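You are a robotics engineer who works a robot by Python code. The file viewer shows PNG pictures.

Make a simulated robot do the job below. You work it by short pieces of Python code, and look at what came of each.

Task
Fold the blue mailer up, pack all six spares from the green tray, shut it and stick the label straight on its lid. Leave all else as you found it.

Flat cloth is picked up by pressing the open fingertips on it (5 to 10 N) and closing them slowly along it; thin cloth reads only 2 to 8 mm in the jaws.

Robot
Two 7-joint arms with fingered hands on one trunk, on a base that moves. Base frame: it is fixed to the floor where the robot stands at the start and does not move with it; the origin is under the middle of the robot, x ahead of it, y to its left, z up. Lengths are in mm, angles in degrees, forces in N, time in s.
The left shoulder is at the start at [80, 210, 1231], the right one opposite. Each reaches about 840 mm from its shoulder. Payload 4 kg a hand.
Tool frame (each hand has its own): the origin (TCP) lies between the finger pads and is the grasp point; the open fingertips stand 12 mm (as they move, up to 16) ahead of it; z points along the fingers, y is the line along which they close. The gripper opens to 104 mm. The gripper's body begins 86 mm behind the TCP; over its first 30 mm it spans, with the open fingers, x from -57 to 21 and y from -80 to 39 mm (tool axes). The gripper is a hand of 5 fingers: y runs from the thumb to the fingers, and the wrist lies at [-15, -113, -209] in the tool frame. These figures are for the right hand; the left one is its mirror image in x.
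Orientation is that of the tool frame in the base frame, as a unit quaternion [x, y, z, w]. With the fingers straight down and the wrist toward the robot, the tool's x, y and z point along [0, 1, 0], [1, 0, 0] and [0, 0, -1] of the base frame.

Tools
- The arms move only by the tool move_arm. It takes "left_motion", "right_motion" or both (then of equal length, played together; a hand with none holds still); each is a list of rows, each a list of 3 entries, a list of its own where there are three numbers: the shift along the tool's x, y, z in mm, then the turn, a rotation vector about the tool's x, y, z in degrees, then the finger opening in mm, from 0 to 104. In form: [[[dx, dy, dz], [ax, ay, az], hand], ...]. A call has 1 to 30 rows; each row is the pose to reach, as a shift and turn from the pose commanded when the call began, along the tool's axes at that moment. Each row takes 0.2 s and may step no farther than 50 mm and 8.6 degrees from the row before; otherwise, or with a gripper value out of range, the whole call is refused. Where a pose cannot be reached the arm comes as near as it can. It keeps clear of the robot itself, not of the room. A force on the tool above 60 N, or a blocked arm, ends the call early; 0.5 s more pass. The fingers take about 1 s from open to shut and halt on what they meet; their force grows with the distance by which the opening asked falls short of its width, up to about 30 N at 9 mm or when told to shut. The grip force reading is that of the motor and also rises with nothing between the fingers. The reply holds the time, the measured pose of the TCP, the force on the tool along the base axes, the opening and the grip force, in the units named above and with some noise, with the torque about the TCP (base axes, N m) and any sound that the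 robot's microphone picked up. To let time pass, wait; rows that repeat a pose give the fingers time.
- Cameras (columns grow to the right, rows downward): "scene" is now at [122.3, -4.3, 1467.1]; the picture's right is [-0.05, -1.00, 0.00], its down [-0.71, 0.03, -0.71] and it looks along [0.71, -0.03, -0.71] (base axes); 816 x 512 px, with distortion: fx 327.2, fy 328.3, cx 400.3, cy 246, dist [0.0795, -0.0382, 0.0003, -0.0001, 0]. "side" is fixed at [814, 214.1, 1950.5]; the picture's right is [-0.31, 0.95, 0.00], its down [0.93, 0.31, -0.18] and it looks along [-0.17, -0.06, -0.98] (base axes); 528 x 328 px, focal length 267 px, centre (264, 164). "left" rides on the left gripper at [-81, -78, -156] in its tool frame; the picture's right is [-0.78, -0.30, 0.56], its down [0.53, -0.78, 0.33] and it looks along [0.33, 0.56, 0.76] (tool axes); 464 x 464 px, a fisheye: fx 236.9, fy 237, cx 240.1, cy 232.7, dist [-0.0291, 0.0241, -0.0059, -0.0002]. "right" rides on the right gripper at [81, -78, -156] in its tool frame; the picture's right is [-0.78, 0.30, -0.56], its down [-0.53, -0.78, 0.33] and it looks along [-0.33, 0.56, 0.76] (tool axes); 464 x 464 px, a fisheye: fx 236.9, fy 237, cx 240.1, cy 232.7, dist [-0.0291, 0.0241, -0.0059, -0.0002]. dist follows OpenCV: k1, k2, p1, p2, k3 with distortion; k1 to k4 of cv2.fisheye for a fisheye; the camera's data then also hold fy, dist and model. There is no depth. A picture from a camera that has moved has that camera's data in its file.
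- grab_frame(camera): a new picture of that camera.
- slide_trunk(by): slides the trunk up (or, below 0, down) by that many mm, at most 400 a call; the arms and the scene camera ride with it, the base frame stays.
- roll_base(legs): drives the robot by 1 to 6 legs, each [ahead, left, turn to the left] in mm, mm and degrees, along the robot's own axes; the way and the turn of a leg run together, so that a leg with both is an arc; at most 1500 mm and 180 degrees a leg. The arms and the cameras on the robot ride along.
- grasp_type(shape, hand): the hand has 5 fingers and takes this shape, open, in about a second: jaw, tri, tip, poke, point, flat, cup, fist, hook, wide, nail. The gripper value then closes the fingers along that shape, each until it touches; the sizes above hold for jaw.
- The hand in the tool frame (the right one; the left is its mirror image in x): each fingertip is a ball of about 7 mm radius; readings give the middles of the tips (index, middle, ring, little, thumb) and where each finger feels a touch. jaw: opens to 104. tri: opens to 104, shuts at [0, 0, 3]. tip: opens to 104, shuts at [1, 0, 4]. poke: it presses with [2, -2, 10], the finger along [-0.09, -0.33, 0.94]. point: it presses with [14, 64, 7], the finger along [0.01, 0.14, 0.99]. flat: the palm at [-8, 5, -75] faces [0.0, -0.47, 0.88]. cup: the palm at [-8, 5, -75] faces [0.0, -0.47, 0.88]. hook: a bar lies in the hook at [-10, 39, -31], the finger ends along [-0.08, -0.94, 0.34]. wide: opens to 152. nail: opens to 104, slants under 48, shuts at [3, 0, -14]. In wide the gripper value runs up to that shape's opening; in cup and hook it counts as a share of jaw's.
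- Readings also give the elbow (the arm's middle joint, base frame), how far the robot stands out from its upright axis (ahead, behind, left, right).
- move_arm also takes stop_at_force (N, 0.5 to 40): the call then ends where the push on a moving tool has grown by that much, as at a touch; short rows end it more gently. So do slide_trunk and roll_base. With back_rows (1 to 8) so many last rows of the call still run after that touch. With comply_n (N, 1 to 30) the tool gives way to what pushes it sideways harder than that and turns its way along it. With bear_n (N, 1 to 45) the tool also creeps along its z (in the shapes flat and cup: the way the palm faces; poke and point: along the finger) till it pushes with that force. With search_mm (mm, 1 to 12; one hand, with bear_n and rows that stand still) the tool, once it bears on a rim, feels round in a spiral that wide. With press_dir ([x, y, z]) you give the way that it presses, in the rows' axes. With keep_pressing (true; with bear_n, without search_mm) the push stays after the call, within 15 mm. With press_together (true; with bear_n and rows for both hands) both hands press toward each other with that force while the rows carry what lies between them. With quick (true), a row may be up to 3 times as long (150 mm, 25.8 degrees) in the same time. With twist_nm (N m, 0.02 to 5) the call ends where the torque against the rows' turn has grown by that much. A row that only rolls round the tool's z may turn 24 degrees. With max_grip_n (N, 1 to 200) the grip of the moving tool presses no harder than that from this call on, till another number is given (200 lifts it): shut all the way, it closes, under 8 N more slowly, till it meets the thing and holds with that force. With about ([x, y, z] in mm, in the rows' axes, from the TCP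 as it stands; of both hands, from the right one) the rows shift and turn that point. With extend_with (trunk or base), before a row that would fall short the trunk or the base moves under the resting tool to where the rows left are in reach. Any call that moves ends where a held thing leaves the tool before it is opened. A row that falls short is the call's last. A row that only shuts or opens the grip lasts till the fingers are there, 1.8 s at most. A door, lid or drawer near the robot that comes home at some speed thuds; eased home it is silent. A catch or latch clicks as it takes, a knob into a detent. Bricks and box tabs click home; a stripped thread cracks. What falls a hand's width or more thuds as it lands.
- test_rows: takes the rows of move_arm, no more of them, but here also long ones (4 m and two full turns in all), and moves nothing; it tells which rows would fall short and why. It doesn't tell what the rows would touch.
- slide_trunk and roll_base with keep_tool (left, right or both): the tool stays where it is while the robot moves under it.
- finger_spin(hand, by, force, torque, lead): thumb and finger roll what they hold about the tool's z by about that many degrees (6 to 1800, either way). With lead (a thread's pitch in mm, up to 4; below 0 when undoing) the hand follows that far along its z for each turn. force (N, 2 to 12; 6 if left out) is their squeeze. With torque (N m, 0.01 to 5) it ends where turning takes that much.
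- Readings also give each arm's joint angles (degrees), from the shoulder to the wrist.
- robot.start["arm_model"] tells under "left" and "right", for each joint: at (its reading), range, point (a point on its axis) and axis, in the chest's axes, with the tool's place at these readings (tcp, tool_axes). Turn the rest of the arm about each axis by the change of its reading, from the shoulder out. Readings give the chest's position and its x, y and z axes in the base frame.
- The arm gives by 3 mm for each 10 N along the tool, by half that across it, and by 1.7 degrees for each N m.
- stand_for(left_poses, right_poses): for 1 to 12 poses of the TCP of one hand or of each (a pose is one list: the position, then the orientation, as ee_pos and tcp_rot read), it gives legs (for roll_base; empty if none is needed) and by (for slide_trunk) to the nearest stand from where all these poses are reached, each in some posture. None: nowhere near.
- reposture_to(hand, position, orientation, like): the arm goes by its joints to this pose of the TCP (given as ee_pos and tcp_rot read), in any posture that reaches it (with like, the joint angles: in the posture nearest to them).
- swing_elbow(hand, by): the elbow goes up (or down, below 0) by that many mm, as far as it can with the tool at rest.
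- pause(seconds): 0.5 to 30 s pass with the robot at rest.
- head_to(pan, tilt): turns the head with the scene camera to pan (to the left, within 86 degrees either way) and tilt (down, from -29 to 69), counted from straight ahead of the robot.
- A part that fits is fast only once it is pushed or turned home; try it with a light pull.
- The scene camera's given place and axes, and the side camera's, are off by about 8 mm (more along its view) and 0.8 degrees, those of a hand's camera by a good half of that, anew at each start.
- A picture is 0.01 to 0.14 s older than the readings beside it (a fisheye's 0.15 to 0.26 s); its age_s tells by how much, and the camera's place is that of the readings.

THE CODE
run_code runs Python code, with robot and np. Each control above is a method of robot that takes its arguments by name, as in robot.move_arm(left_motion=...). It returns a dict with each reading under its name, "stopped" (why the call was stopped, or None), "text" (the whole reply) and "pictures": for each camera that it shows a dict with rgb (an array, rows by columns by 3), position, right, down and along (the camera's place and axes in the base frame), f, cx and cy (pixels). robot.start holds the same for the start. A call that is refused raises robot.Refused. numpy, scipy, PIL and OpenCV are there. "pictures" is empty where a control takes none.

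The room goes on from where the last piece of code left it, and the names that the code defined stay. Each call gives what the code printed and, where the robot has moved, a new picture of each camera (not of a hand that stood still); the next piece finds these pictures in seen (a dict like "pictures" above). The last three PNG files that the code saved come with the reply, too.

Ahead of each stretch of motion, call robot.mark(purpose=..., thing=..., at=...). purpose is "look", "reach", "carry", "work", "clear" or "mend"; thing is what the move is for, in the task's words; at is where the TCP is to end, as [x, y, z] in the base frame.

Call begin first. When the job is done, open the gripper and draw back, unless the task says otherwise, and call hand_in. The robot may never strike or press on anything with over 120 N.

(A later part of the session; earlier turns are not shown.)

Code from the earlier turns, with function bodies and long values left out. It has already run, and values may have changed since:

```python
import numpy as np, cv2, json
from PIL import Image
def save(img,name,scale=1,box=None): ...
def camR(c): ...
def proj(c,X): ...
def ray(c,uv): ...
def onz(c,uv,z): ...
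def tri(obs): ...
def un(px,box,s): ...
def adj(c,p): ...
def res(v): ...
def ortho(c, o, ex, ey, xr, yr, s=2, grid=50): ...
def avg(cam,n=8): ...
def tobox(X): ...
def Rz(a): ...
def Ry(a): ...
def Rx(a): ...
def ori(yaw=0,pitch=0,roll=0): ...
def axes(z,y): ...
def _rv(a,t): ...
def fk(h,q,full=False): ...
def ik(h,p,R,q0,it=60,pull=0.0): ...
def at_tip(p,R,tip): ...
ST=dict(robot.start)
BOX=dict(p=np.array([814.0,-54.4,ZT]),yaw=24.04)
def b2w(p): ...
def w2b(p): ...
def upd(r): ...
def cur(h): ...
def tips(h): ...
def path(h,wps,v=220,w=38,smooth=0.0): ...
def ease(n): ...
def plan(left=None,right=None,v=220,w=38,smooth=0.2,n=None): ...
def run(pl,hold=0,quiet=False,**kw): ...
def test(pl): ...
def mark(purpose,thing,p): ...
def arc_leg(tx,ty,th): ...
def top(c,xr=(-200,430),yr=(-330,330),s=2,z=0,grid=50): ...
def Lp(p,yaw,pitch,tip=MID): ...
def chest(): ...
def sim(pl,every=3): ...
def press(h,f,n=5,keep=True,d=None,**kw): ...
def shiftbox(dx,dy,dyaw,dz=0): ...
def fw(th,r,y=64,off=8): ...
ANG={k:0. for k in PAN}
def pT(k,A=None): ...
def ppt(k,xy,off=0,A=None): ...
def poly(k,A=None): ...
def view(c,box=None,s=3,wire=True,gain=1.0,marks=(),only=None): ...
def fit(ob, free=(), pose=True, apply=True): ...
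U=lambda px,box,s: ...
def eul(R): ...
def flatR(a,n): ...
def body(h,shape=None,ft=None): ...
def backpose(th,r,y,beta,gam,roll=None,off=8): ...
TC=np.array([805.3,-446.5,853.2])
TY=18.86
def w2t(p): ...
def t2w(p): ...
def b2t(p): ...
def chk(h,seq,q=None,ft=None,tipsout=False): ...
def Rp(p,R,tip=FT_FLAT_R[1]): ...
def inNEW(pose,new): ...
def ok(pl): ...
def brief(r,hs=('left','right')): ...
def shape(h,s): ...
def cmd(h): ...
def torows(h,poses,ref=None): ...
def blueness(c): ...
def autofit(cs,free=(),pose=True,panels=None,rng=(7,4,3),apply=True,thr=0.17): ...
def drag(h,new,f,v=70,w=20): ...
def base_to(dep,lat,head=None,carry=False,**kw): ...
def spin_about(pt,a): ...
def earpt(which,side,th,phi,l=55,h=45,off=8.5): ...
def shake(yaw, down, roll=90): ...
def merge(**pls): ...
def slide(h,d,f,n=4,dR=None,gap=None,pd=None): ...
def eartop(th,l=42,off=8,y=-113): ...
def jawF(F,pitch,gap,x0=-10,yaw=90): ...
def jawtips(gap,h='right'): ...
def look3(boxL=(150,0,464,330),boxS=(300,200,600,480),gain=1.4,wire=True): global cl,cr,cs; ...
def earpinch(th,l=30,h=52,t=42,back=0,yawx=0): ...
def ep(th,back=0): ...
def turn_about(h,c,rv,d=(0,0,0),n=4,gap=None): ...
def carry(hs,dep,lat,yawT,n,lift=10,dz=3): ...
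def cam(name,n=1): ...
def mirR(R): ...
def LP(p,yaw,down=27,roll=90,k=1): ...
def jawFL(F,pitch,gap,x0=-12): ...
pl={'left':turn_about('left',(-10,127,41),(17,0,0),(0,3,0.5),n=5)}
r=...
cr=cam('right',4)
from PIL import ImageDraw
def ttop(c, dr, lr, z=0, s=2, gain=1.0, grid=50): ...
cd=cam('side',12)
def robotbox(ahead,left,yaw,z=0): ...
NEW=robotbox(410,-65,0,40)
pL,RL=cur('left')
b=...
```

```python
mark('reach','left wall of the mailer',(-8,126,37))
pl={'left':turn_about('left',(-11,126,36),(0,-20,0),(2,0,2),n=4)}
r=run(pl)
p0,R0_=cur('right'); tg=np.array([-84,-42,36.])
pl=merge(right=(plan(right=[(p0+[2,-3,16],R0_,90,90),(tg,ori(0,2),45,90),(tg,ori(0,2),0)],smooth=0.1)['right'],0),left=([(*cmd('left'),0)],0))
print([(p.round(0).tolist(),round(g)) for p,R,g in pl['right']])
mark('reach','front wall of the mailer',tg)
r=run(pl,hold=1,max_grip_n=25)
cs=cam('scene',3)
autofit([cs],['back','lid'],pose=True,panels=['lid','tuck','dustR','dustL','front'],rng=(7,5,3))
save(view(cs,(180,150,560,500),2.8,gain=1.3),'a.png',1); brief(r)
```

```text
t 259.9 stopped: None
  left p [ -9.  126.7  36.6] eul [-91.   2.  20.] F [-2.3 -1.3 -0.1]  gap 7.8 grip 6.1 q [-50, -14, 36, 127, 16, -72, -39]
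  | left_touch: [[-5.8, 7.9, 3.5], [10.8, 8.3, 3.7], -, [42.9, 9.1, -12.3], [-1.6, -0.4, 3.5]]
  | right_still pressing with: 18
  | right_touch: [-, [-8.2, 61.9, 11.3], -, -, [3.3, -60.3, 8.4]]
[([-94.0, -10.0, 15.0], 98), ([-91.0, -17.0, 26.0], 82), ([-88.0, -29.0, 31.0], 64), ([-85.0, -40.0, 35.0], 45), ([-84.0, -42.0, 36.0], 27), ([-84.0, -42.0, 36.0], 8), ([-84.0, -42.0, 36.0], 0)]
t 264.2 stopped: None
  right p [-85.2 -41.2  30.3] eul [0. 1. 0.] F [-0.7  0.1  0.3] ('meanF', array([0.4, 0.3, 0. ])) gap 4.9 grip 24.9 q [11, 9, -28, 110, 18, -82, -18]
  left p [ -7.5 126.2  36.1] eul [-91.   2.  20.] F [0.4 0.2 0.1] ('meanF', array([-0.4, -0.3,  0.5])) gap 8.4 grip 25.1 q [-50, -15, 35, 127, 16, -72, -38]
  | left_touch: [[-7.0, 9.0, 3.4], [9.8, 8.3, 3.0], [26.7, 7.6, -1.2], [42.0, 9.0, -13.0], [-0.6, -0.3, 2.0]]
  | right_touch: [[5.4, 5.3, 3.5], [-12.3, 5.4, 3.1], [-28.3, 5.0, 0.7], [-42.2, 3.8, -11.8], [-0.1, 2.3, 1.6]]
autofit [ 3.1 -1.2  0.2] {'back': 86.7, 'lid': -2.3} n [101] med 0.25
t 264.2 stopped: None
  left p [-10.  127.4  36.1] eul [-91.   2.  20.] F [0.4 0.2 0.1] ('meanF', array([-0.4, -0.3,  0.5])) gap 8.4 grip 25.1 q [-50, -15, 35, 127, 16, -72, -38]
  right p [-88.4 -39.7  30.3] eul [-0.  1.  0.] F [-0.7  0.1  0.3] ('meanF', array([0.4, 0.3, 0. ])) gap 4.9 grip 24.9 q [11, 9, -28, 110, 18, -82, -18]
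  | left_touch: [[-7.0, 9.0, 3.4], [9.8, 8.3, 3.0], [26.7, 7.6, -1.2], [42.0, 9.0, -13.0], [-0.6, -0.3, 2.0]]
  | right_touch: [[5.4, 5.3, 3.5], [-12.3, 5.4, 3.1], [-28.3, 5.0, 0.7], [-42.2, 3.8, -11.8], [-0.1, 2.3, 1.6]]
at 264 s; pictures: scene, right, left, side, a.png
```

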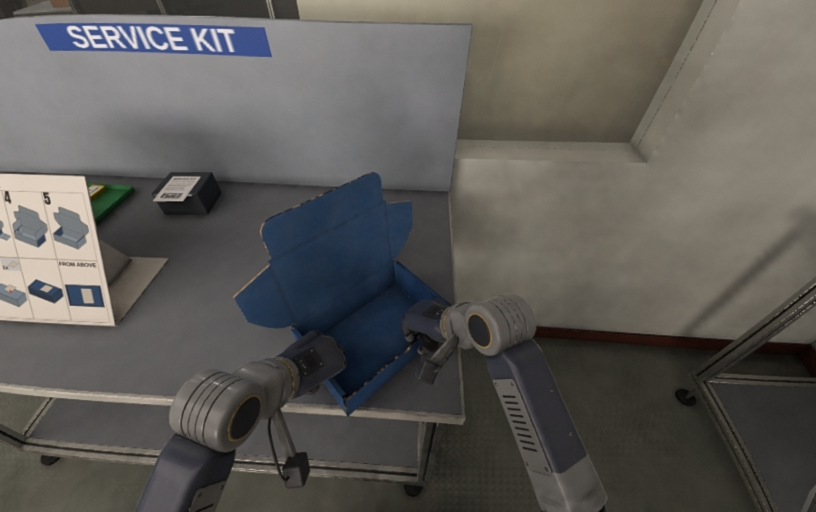

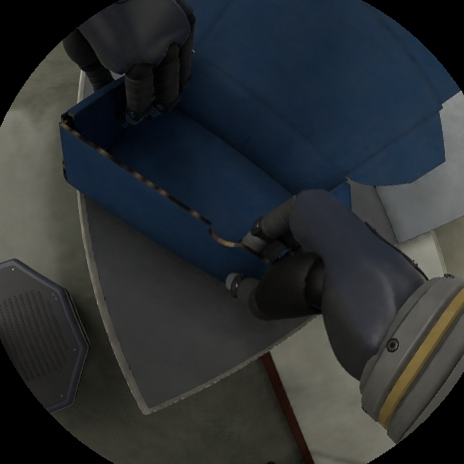

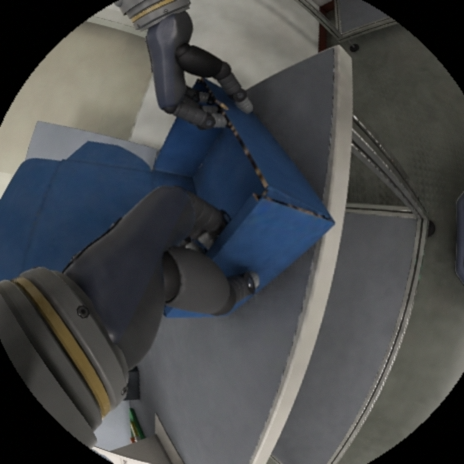

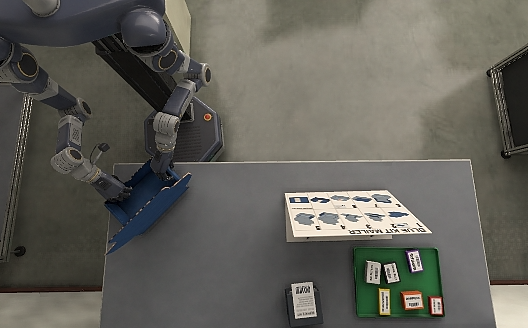

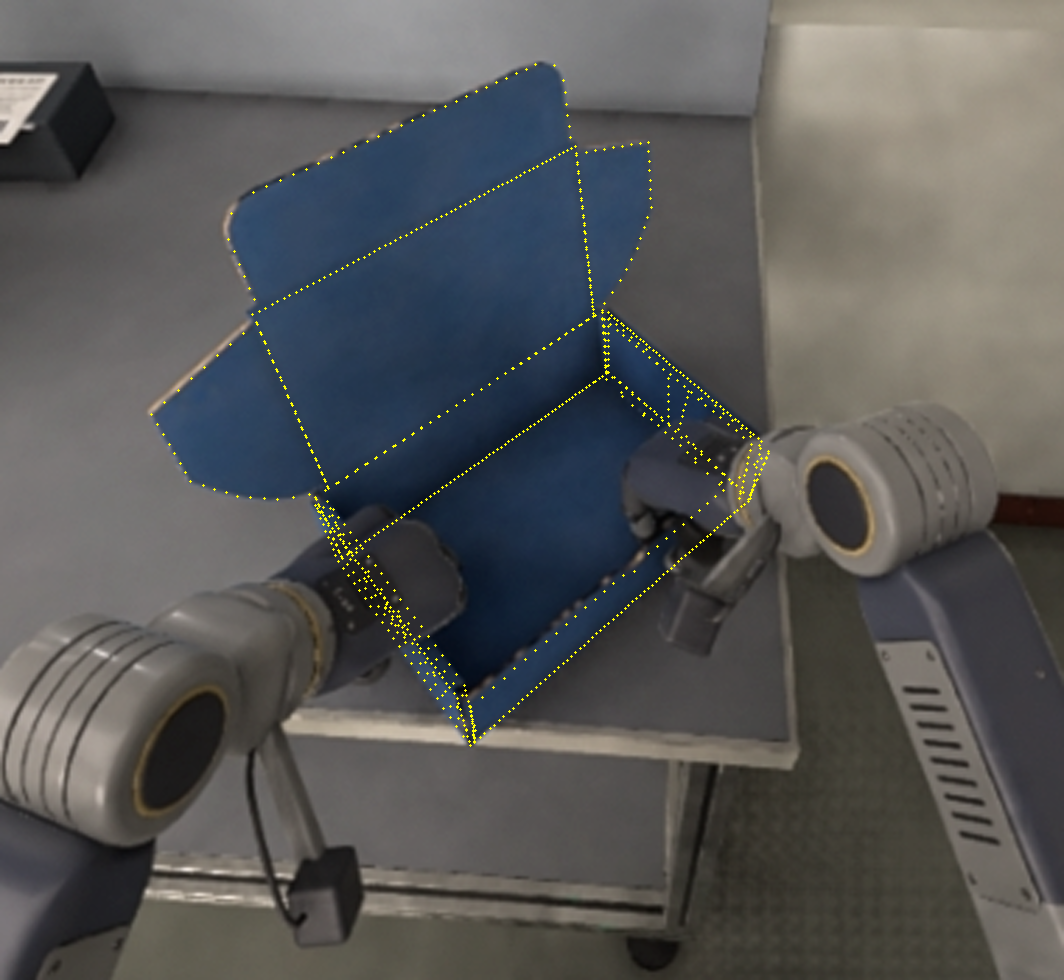

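```python
NEW=robotbox(425,-65,0,0); tN=w2t(NEW['p'])
pl,dB=carry(('left','right'),tN[0],tN[1],NEW['yaw']-TY,8,lift=20,dz=45)
for h in pl:
    z0=cmd(h)[0][2]
    pl[h]=[(np.r_[p[:2],z0+z],R,g) for (p,R,g),z in zip(pl[h],[8,18,26,32,37,41,44,45,45])]
x,y,h0=ST['robot x, y, heading']
def legs_through(pts):
    x,y,h=ST['robot x, y, heading']; out=[]
    for dep,lat,hd in pts:
        t=t2w((dep,lat,0)); th=hd+TY; d=Rz(-h)[:2,:2]@np.array([t[0]-x,t[1]-y]); a=np.radians(th-h)
        u=d if abs(a)<1e-6 else np.linalg.solve(np.array([[np.sin(a),-(1-np.cos(a))],[1-np.cos(a),np.sin(a)]])/a,d)
        out.append([round(float(u[0]),1),round(float(u[1]),1),round(float(th-h),1)]); x,y,h=t[0],t[1],th
    return out
print(len(pl['left']),legs_through([(-460,560,0),(-460,1400,0),(230,1850,-90)]))
if ok(pl):
    mark('carry','mailer',pl['left'][-1][0])
    r=run(pl); shiftbox(*dB,45); brief(r)
    cs=cam('scene',2); save(view(cs,(200,100,660,512),2.3,gain=1.3),'a.png',1)
```

```text
9 [[-109.2, 474.2, -5.8], [-0.0, 840.0, 0.0], [188.5, 895.4, -90.0]]
t 266.5 stopped: None
  left p [-26.7  60.   80.5] eul [-131.    2.   20.] F [ 1.  -1.  -0.3]  gap 7.9 grip 24.6 q [-41, 17, 41, 114, 30, -106, -84]
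  right p [-194.   -20.4   75.8] eul [-40.   1.   1.] F [-1.5  0.8  0.8]  gap 4.9 grip 25.0 q [4, -10, -34, 136, -21, -92, 20]
  | left_touch: [[-4.9, 8.7, 3.1], [10.9, 8.0, 2.6], [26.8, 8.0, -1.5], [42.9, 9.2, -12.6], [0.0, -0.8, 1.4]]
  | right_touch: [[4.7, 5.1, 2.8], [-11.1, 5.3, 3.6], [-27.1, 4.8, 0.0], [-43.1, 4.8, -12.2], [0.5, 1.5, 0.7]]
t 266.5 stopped: None
  left p [-11.1 128.7  35.5] eul [-91.   2.  20.] F [ 1.4 -0.1 -0.3]  gap 7.9 grip 24.6 q [-41, 17, 41, 114, 30, -106, -84]
  right p [-88.3 -40.1  30.8] eul [0. 1. 1.] F [-1.7 -0.3  0.8]  gap 4.9 grip 25.0 q [4, -10, -34, 136, -21, -92, 20]
  | left_touch: [[-4.9, 8.7, 3.1], [10.9, 8.0, 2.6], [26.8, 8.0, -1.5], [42.9, 9.2, -12.6], [0.0, -0.8, 1.4]]
  | right_touch: [[4.7, 5.1, 2.8], [-11.1, 5.3, 3.6], [-27.1, 4.8, 0.0], [-43.1, 4.8, -12.2], [0.5, 1.5, 0.7]]
at 267 s; pictures: scene, right, left, side, a.png
```

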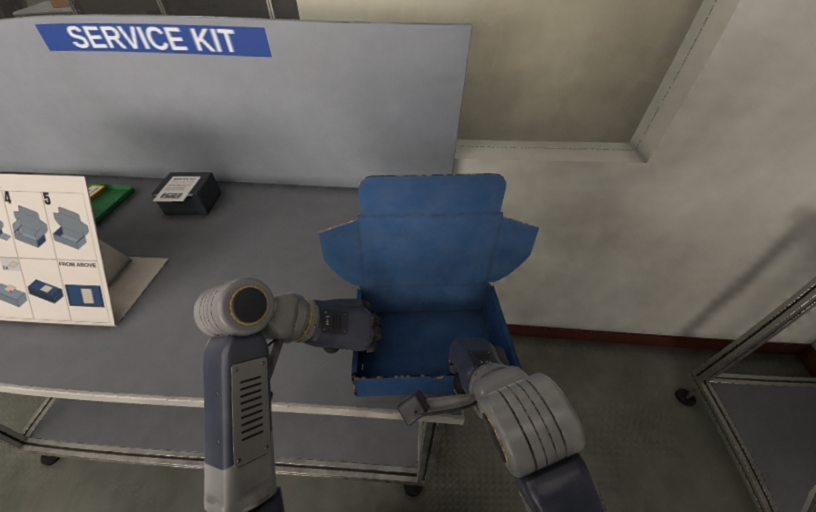

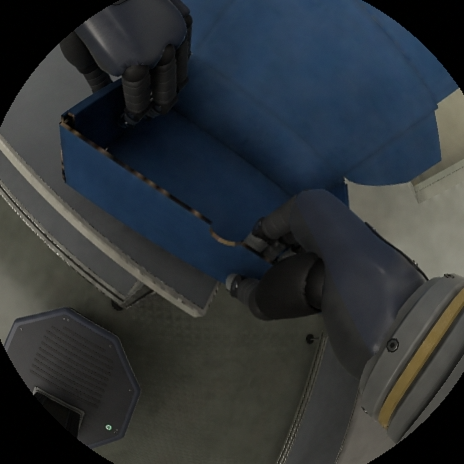

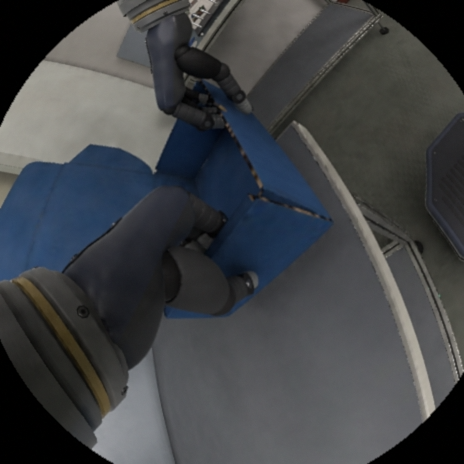

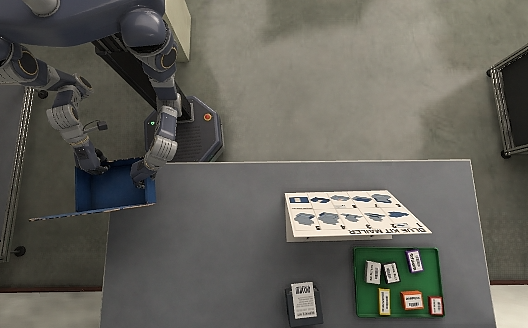

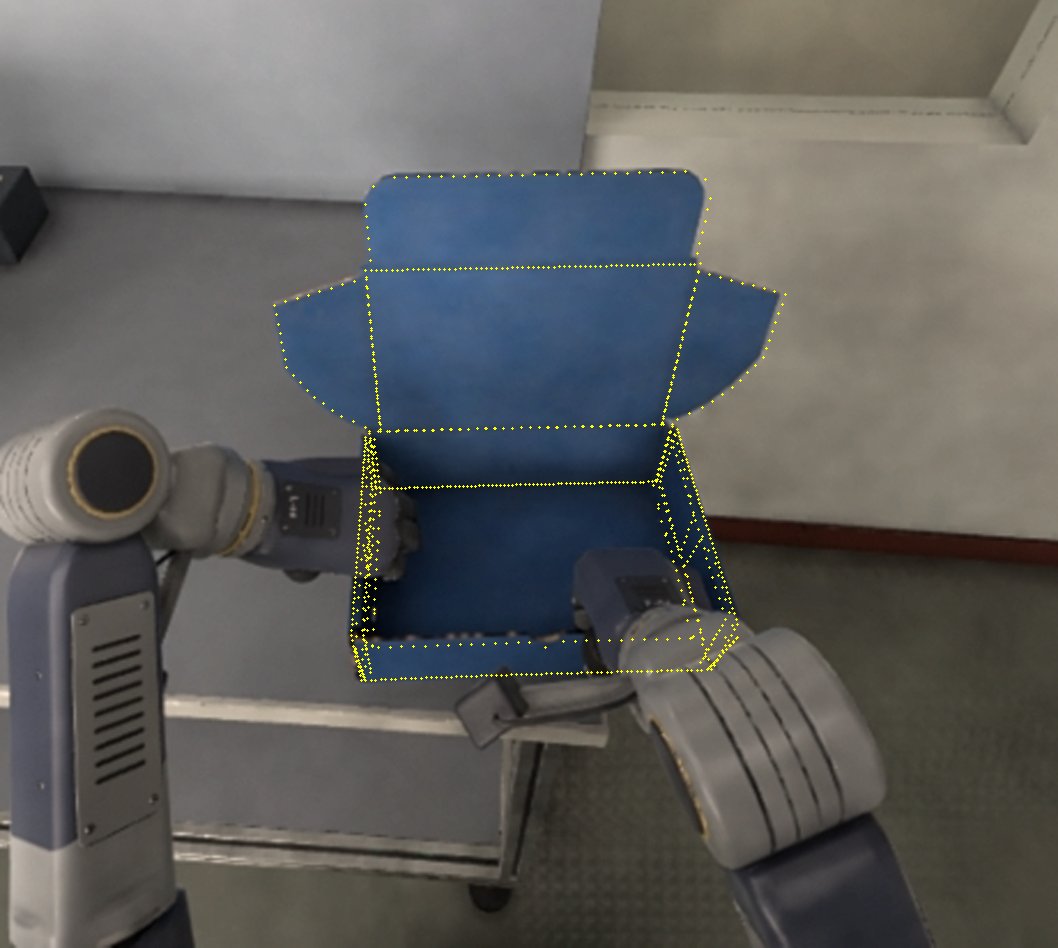

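```python
def drive(pts,carrying=True,**kw):
    x,y,h0=ST['robot x, y, heading']; L=legs_through(pts); print(L)
    r=upd(robot.roll_base(legs=L,**kw)); x1,y1,h1=ST['robot x, y, heading']
    if carrying:
        BOX['p']=Rz(h1-h0)@(BOX['p']-[x,y,0])+[x1,y1,0]; BOX['yaw']+=h1-h0
    print('robot',w2t((x1,y1,853))[:2].round(0),round(h1-TY,1)); brief(r); return r
robot.mark(purpose='carry',thing='mailer to the green tray',at=t2w((125,1500,76)).round(0).tolist())
r=drive([(-460,560,0),(-460,1400,0),(230,1840,-90)])
cs=cam('scene',4); cd=cam('side',3)
save(ttop(cs,(-60,720),(900,1620),z=0,s=1.3),'a.png'); save(ttop(cd,(-60,720),(900,1620),z=0,s=1.3),'b.png')
print(b2t((0,0,0)),BOX['yaw']-TY)
```

```text
[[-109.2, 474.2, -5.8], [-0.0, 840.0, 0.0], [196.3, 887.5, -90.0]]
robot [ 234. 1827.] -89.4
t 278.0 stopped: None
  left p [-15.3 126.4  33.8] eul [-91.   2.  20.] F [ 0.1  1.  -1.3]  gap 7.6 grip 24.6 q [-42, 17, 41, 114, 30, -106, -84]
  right p [-90.7 -43.1  29.1] eul [-1.  1.  0.] F [-0.7  0.  -0.2]  gap 3.6 grip 24.9 q [4, -9, -34, 136, -22, -93, 21]
  | left_touch: [[-7.1, 8.9, 2.5], [10.7, 7.4, 3.1], [27.5, 7.6, -1.2], [41.7, 8.8, -11.9], [0.1, -2.0, 1.7]]
  | right_touch: [[6.2, 4.7, 3.9], [-11.1, 5.4, 3.2], [-27.0, 5.5, -0.3], [-42.3, 4.6, -12.1], [0.6, 1.9, 1.7]]
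  | cut short: leg 3
[ 173.3 1401.    45. ] -89.36
at 278 s; pictures: scene, right, left, side, a.png, b.png
```

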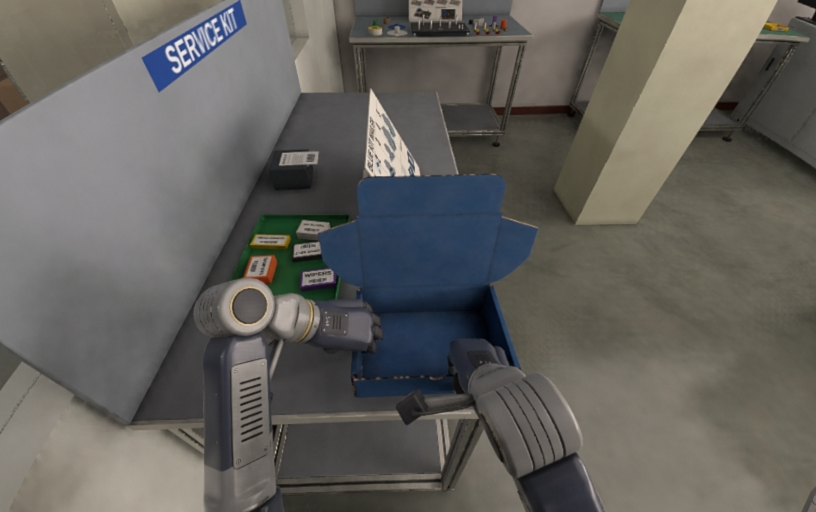

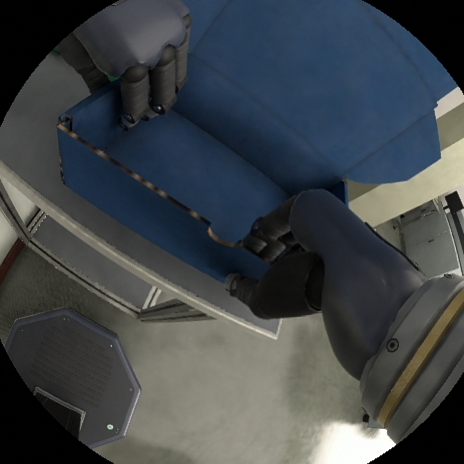

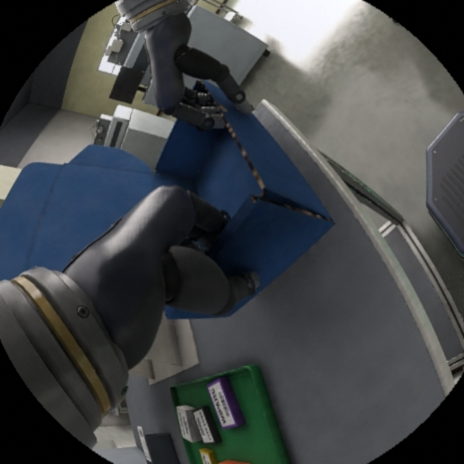

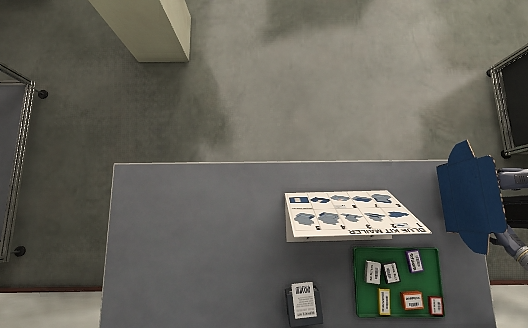

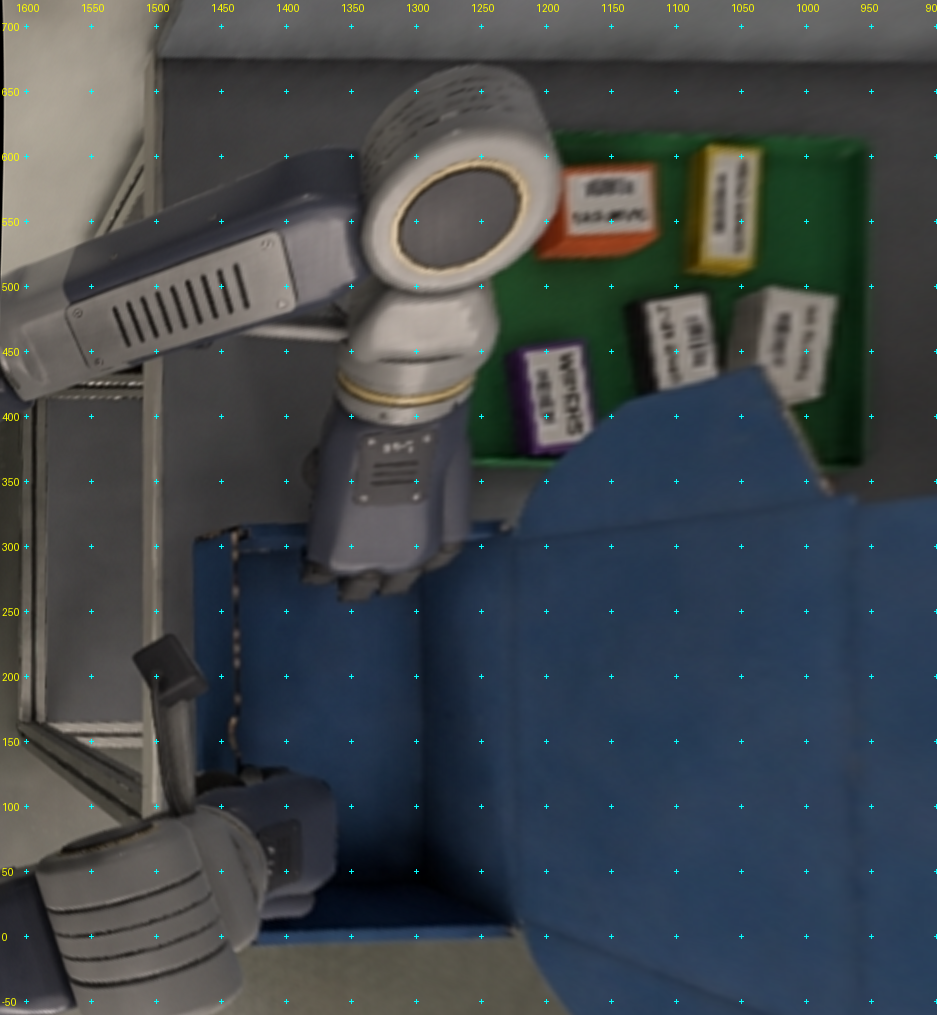

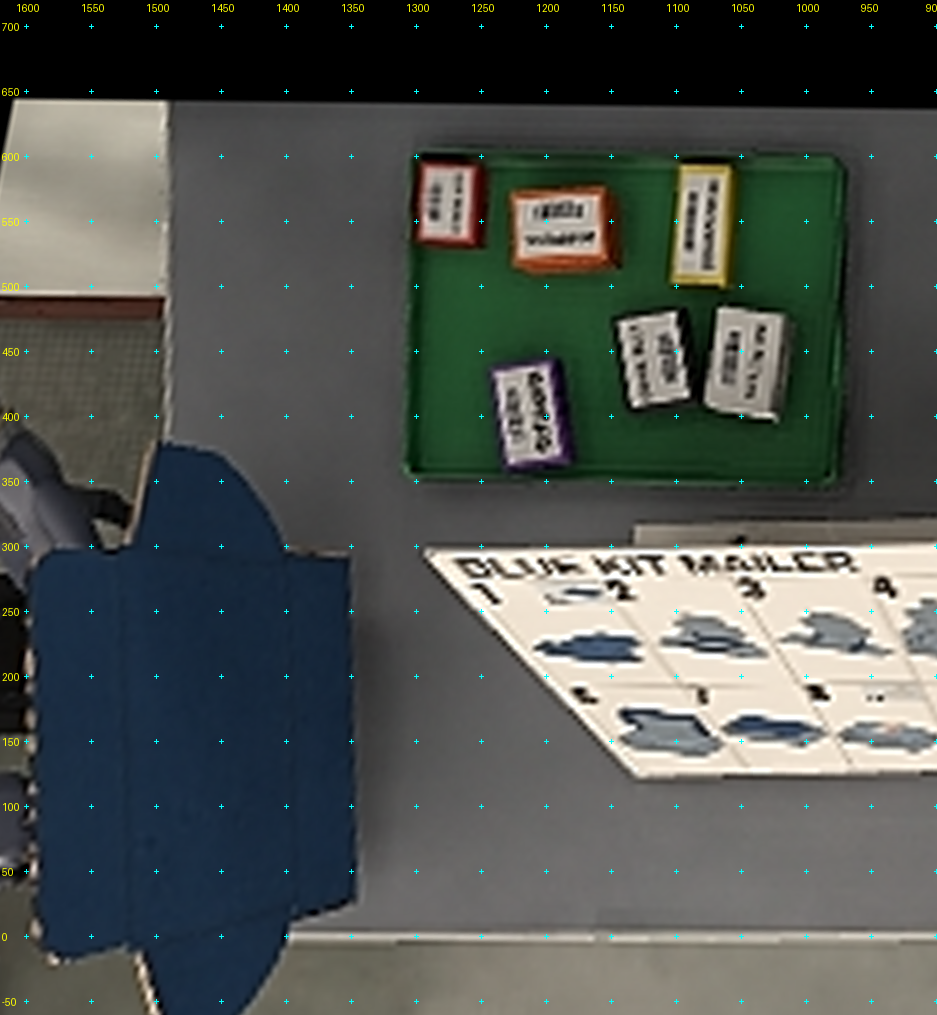

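```python
print(r['text'])
cr=cam('right',3); cl=cam('left',3)
x,y,h=ST['robot x, y, heading']
def viewW(c,pts,box=None,s=2.2,gain=1.3):
    im=view(c,box,s,wire=False,gain=gain); b=box or (0,0)
    for u in proj(c,np.array(pts,float)):
        u=(u-b[:2]+.5)*s-.5
        if np.all(np.abs(u)<5000): cv2.circle(im,(int(round(u[0])),int(round(u[1]))),2,(255,255,0),-1)
    return im
pts=[np.array([x,y,zz])+Rz(a)@np.array([270,0,0.]) for a in range(0,360,10) for zz in (20,)]
pts+=[t2w((d,1505,-853)) for d in range(0,660,20)]+[t2w((d,1505,0)) for d in range(0,660,20)]
save(viewW(cr,pts,(0,130,330,464),3),'b.png',1)
```

```text
time_s: 278.0
left_ee_pos: [630.4, 991.9, 932.0]
left_tcp_rot: [0.8, -0.574, 0.13, 0.114]
left_force: [1.0, 0.2, -1.3]
left_moment: [0.03, -0.1, -0.11]
left_finger_gap: 7.6
left_grip_force: 24.6
left_shape: jaw
left_fingertips: [[-7.3, 11.0, 3.6], [10.8, 12.0, 2.7], [28.0, 12.4, -1.0], [42.0, 12.2, -12.3], [0.2, -7.0, 2.1]]
left_touch: [[-7.1, 8.9, 2.5], [10.7, 7.4, 3.1], [27.5, 7.6, -1.2], [41.7, 8.8, -11.9], [0.1, -2.0, 1.7]]
left_joint angles: [-41.5, 17.1, 41.2, 113.8, 29.5, -106.2, -84.1]
left_elbow: [618.0, 1290.3, 941.5]
right_ee_pos: [445.5, 1006.4, 927.3]
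right_tcp_rot: [0.986, 0.165, 0.004, 0.004]
right_force: [-0.2, 0.7, -0.2]
right_moment: [0.03, -0.05, 0.24]
right_finger_gap: 3.6
right_grip_force: 24.9
right_shape: jaw
right_fingertips: [[6.4, 9.2, 2.8], [-10.6, 9.8, 2.3], [-27.0, 9.9, 0.1], [-42.5, 9.3, -13.2], [0.2, -3.5, 2.1]]
right_touch: [[6.2, 4.7, 3.9], [-11.1, 5.4, 3.2], [-27.0, 5.5, -0.3], [-42.3, 4.6, -12.1], [0.6, 1.9, 1.7]]
right_joint angles: [3.9, -9.3, -33.8, 135.6, -21.8, -92.8, 20.6]
right_elbow: [235.4, 1275.2, 938.0]
trunk travel left (down, up): [-606.0, 234.0]
robot x, y, heading: [435.8, 1357.6, -70.5]
stands out: [457.0, 270.0, 300.0, 287.0]
chest position: [433.8, 1356.3, 1229.6]
chest axes: [[0.3338, -0.9426, -0.0015], [0.9426, 0.3338, 0.0009], [-0.0004, -0.0017, 1.0]]
head pan, tilt: [-2.6, 44.9]
cut short: leg 3
at 278 s; pictures: b.png
```

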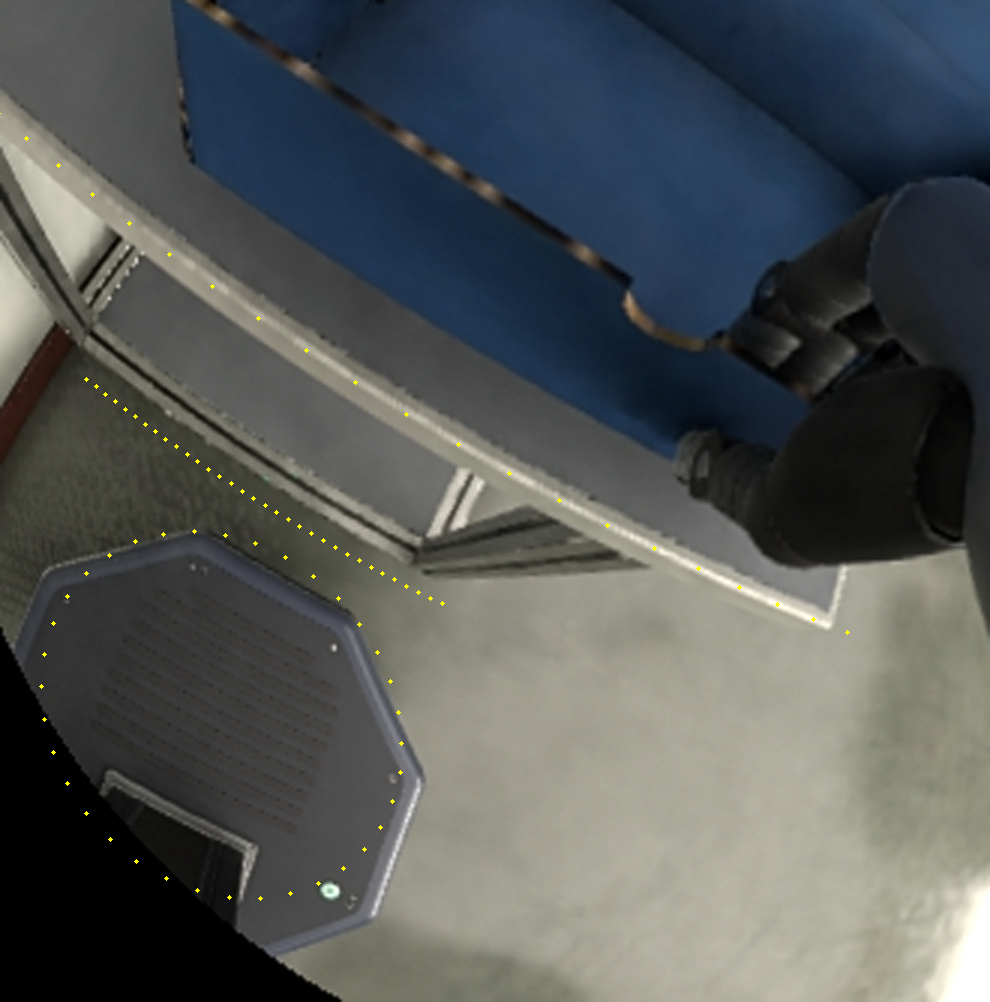

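```python
r=drive([(236,1792,-89.4)])
pl={}
for h in ('left','right'):
    pc,Rc=cmd(h); pl[h]=[(pc+[0,0,-z],Rc,0) for z in (8,22,34,40)]
mark('carry','mailer',pl['right'][-1][0])
r=run(pl)
pl={}
for h in ('left','right'):
    pc,Rc=cmd(h); pl[h]=[(pc+[0,0,-z],Rc,0) for z in (3,6)]
r=run(pl,stop_at_force=3)
BOX['p'][2]=853.2; brief(r)
cs=cam('scene',4); ANG['front']=88
autofit([cs],['back','lid'],pose=True,panels=['lid','tuck','dustR','dustL','front'],rng=(9,6,4,3))
save(view(cs,(200,100,660,512),2.3,gain=1.3),'a.png',1); brief(r); print(b2t((0,0,0)),BOX['yaw']-TY)
```

```text
[[34.7, 2.1, -0.0]]
robot [ 233. 1793.] -89.4
t 279.4 stopped: None
  left p [-13.8 127.6  34.7] eul [-91.   2.  20.] F [ 0.5 -0.4 -1.6]  gap 7.6 grip 24.6 q [-41, 17, 41, 114, 30, -106, -84]
  right p [-88.1 -39.1  30. ] eul [-1.  1.  0.] F [-0.7  0.4  0.2]  gap 3.6 grip 25.3 q [4, -9, -34, 136, -22, -93, 21]
  | left_touch: [[-6.0, 8.3, 2.7], [10.4, 7.3, 3.4], [27.2, 7.5, -0.8], [42.5, 8.3, -12.8], [0.1, -1.0, 1.1]]
  | right_touch: [[6.3, 4.9, 3.7], [-11.6, 5.3, 3.2], [-27.9, 4.9, 0.4], [-42.4, 5.4, -12.5], [0.5, 1.9, 2.6]]
t 281.4 stopped: None
  left p [-14.1 128.4  -2.6] eul [-91.   2.  20.] F [ 0.7 -0.  -0.3]  gap 7.5 grip 25.3 q [-43, 11, 41, 110, 32, -98, -86]
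  right p [-89.  -39.   -9.1] eul [-1.  1.  0.] F [-0.5  0.4  0.5]  gap 2.9 grip 24.4 q [4, -17, -30, 131, -22, -80, 20]
  | left_touch: [[-6.8, 7.7, 2.7], [12.0, 7.2, 3.3], [26.5, 7.3, -1.4], [42.3, 8.0, -13.1], [0.4, -1.8, 1.6]]
  | right_touch: [[4.7, 5.5, 2.9], [-11.2, 5.1, 3.4], [-26.5, 5.4, 0.3], [-42.0, 4.5, -12.2], [0.2, 1.2, 1.8]]
t 282.2 stopped: None
  left p [-14.1 129.3 -10.1] eul [-91.   2.  20.] F [ 0.4 -0.4  0.6]  gap 7.5 grip 25.4 q [-43, 10, 41, 110, 33, -96, -87]
  right p [-89.3 -39.4 -15.2] eul [-1.  1.  0.] F [ 0.2 -0.1  0.5]  gap 2.9 grip 25.0 q [4, -18, -30, 130, -22, -78, 20]
  | left_touch: [[-7.4, 6.5, 2.5], [11.0, 7.1, 3.1], [26.9, 7.1, -0.6], [41.9, 6.6, -12.4], [0.0, -1.9, 2.1]]
  | right_touch: [[4.9, 5.3, 3.7], [-10.9, 5.4, 2.7], [-26.7, 4.3, -0.5], [-41.9, 4.2, -12.1], [0.3, 2.0, 2.1]]
t 282.2 stopped: None
  left p [-14.1 129.3  34.9] eul [-91.   2.  20.] F [ 0.4 -0.4  0.6]  gap 7.5 grip 25.4 q [-43, 10, 41, 110, 33, -96, -87]
  right p [-89.3 -39.4  29.8] eul [-1.  1.  0.] F [ 0.2 -0.1  0.5]  gap 2.9 grip 25.0 q [4, -18, -30, 130, -22, -78, 20]
  | left_touch: [[-7.4, 6.5, 2.5], [11.0, 7.1, 3.1], [26.9, 7.1, -0.6], [41.9, 6.6, -12.4], [0.0, -1.9, 2.1]]
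  | right_touch: [[4.9, 5.3, 3.7], [-10.9, 5.4, 2.7], [-26.7, 4.3, -0.5], [-41.9, 4.2, -12.1], [0.3, 2.0, 2.1]]
autofit [-2.3  3.6  1.1] {'back': 87.5, 'lid': -3.2} n [95] med 0.28
t 282.2 stopped: None
  left p [ -9.3 125.9  34.9] eul [-92.   2.  20.] F [ 0.4 -0.5  0.6]  gap 7.5 grip 25.4 q [-43, 10, 41, 110, 33, -96, -87]
  right p [-87.8 -41.4  29.8] eul [-2.  1.  0.] F [ 0.2 -0.1  0.5]  gap 2.9 grip 25.0 q [4, -18, -30, 130, -22, -78, 20]
  | left_touch: [[-7.4, 6.5, 2.5], [11.0, 7.1, 3.1], [26.9, 7.1, -0.6], [41.9, 6.6, -12.4], [0.0, -1.9, 2.1]]
  | right_touch: [[4.9, 5.3, 3.7], [-10.9, 5.4, 2.7], [-26.7, 4.3, -0.5], [-41.9, 4.2, -12.1], [0.3, 2.0, 2.1]]
[ 176.5 1369.2    0. ] -88.2701782538954
at 282 s; pictures: scene, right, left, side, a.png
```

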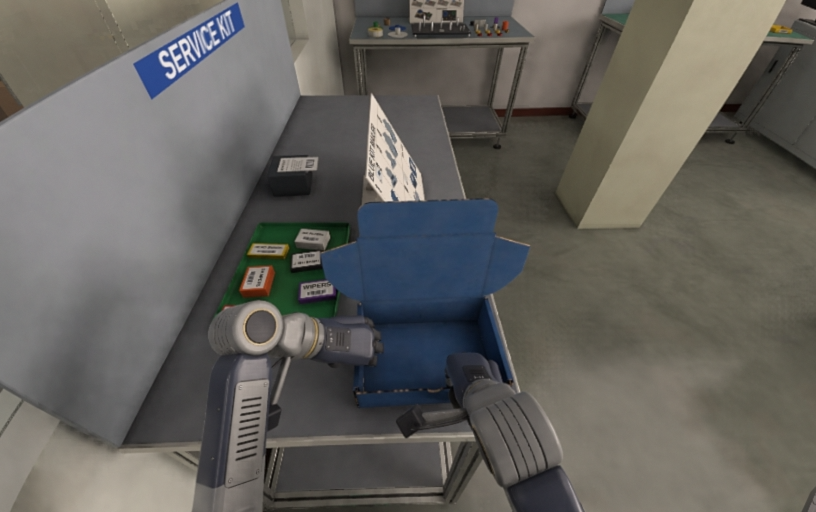

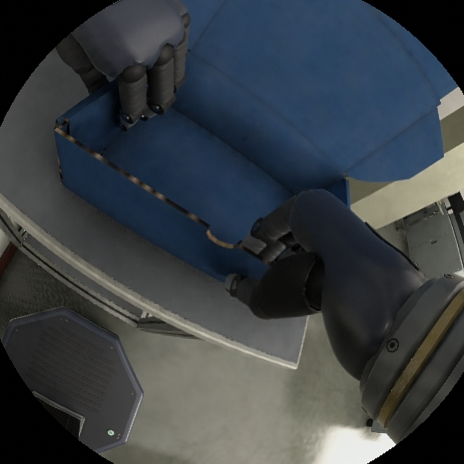

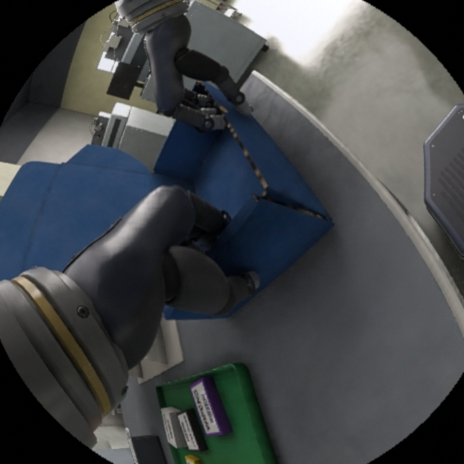

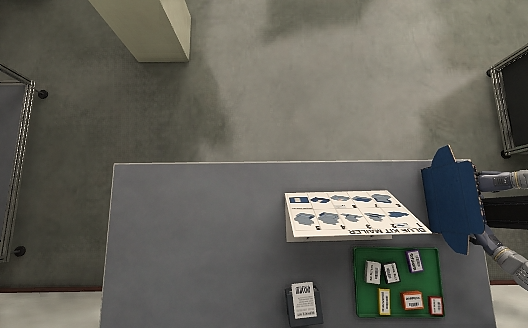

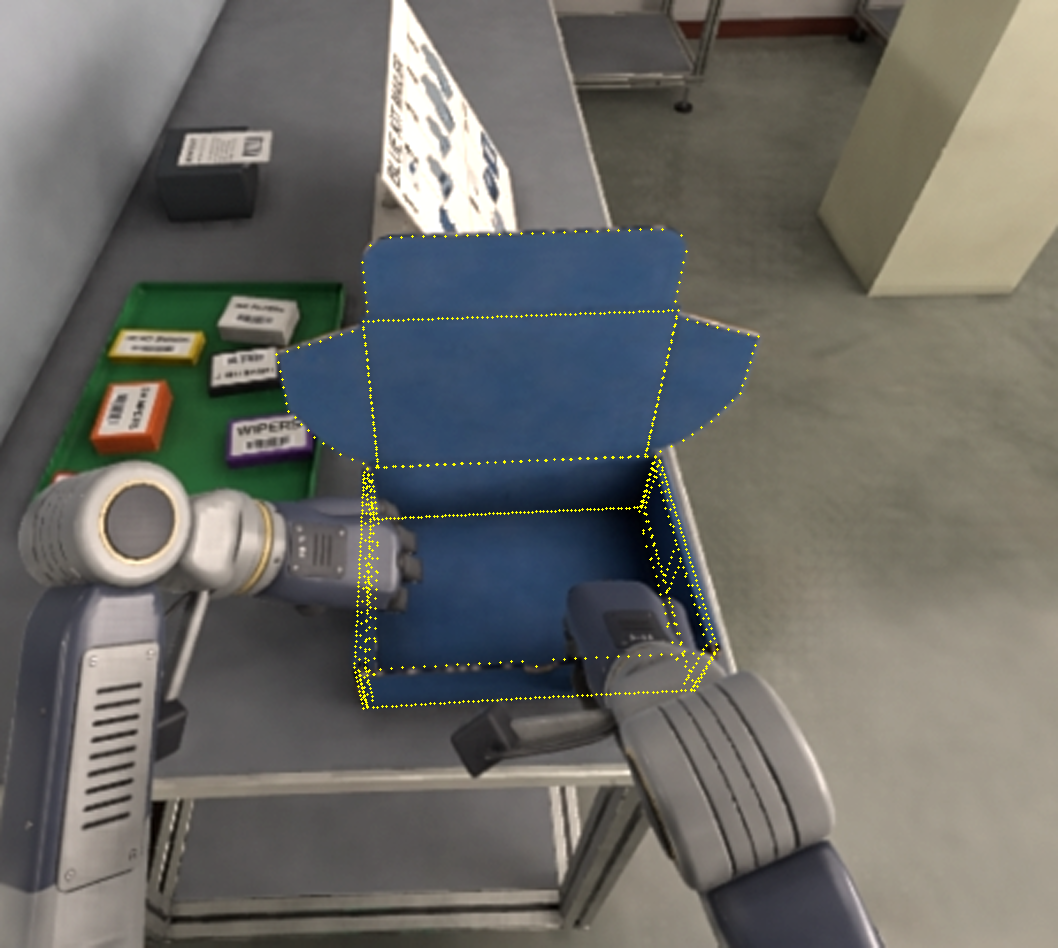

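```python
cs=cam('scene',12); cl=cam('left',8); cd=cam('side',12); CS1,CL1,CD1=cs,cl,cd
def zoom(c,box,s,gain=1.3,step=10):
    im=view(c,box,s,wire=False,gain=gain); I=Image.fromarray(im); d=ImageDraw.Draw(I)
    for x in range(-(-box[0]//step)*step,box[2],step): X=(x-box[0]+.5)*s-.5; d.line([X,0,X,6],fill=(255,255,0)); d.text((X-8,8),str(x),fill=(255,255,0))
    for y in range(-(-box[1]//step)*step,box[3],step): Y=(y-box[1]+.5)*s-.5; d.line([0,Y,6,Y],fill=(255,255,0)); d.text((8,Y-5),str(y),fill=(255,255,0))
    return np.array(I)
save(zoom(cs,(210,212,360,325),8,1.5),'a.png'); save(zoom(cl,(140,350,290,464),8,1.8),'c.png'); save(zoom(cd,(346,240,452,322),11,1.2),'b.png')
```

```text
at 282 s; pictures: a.png, c.png, b.png
```

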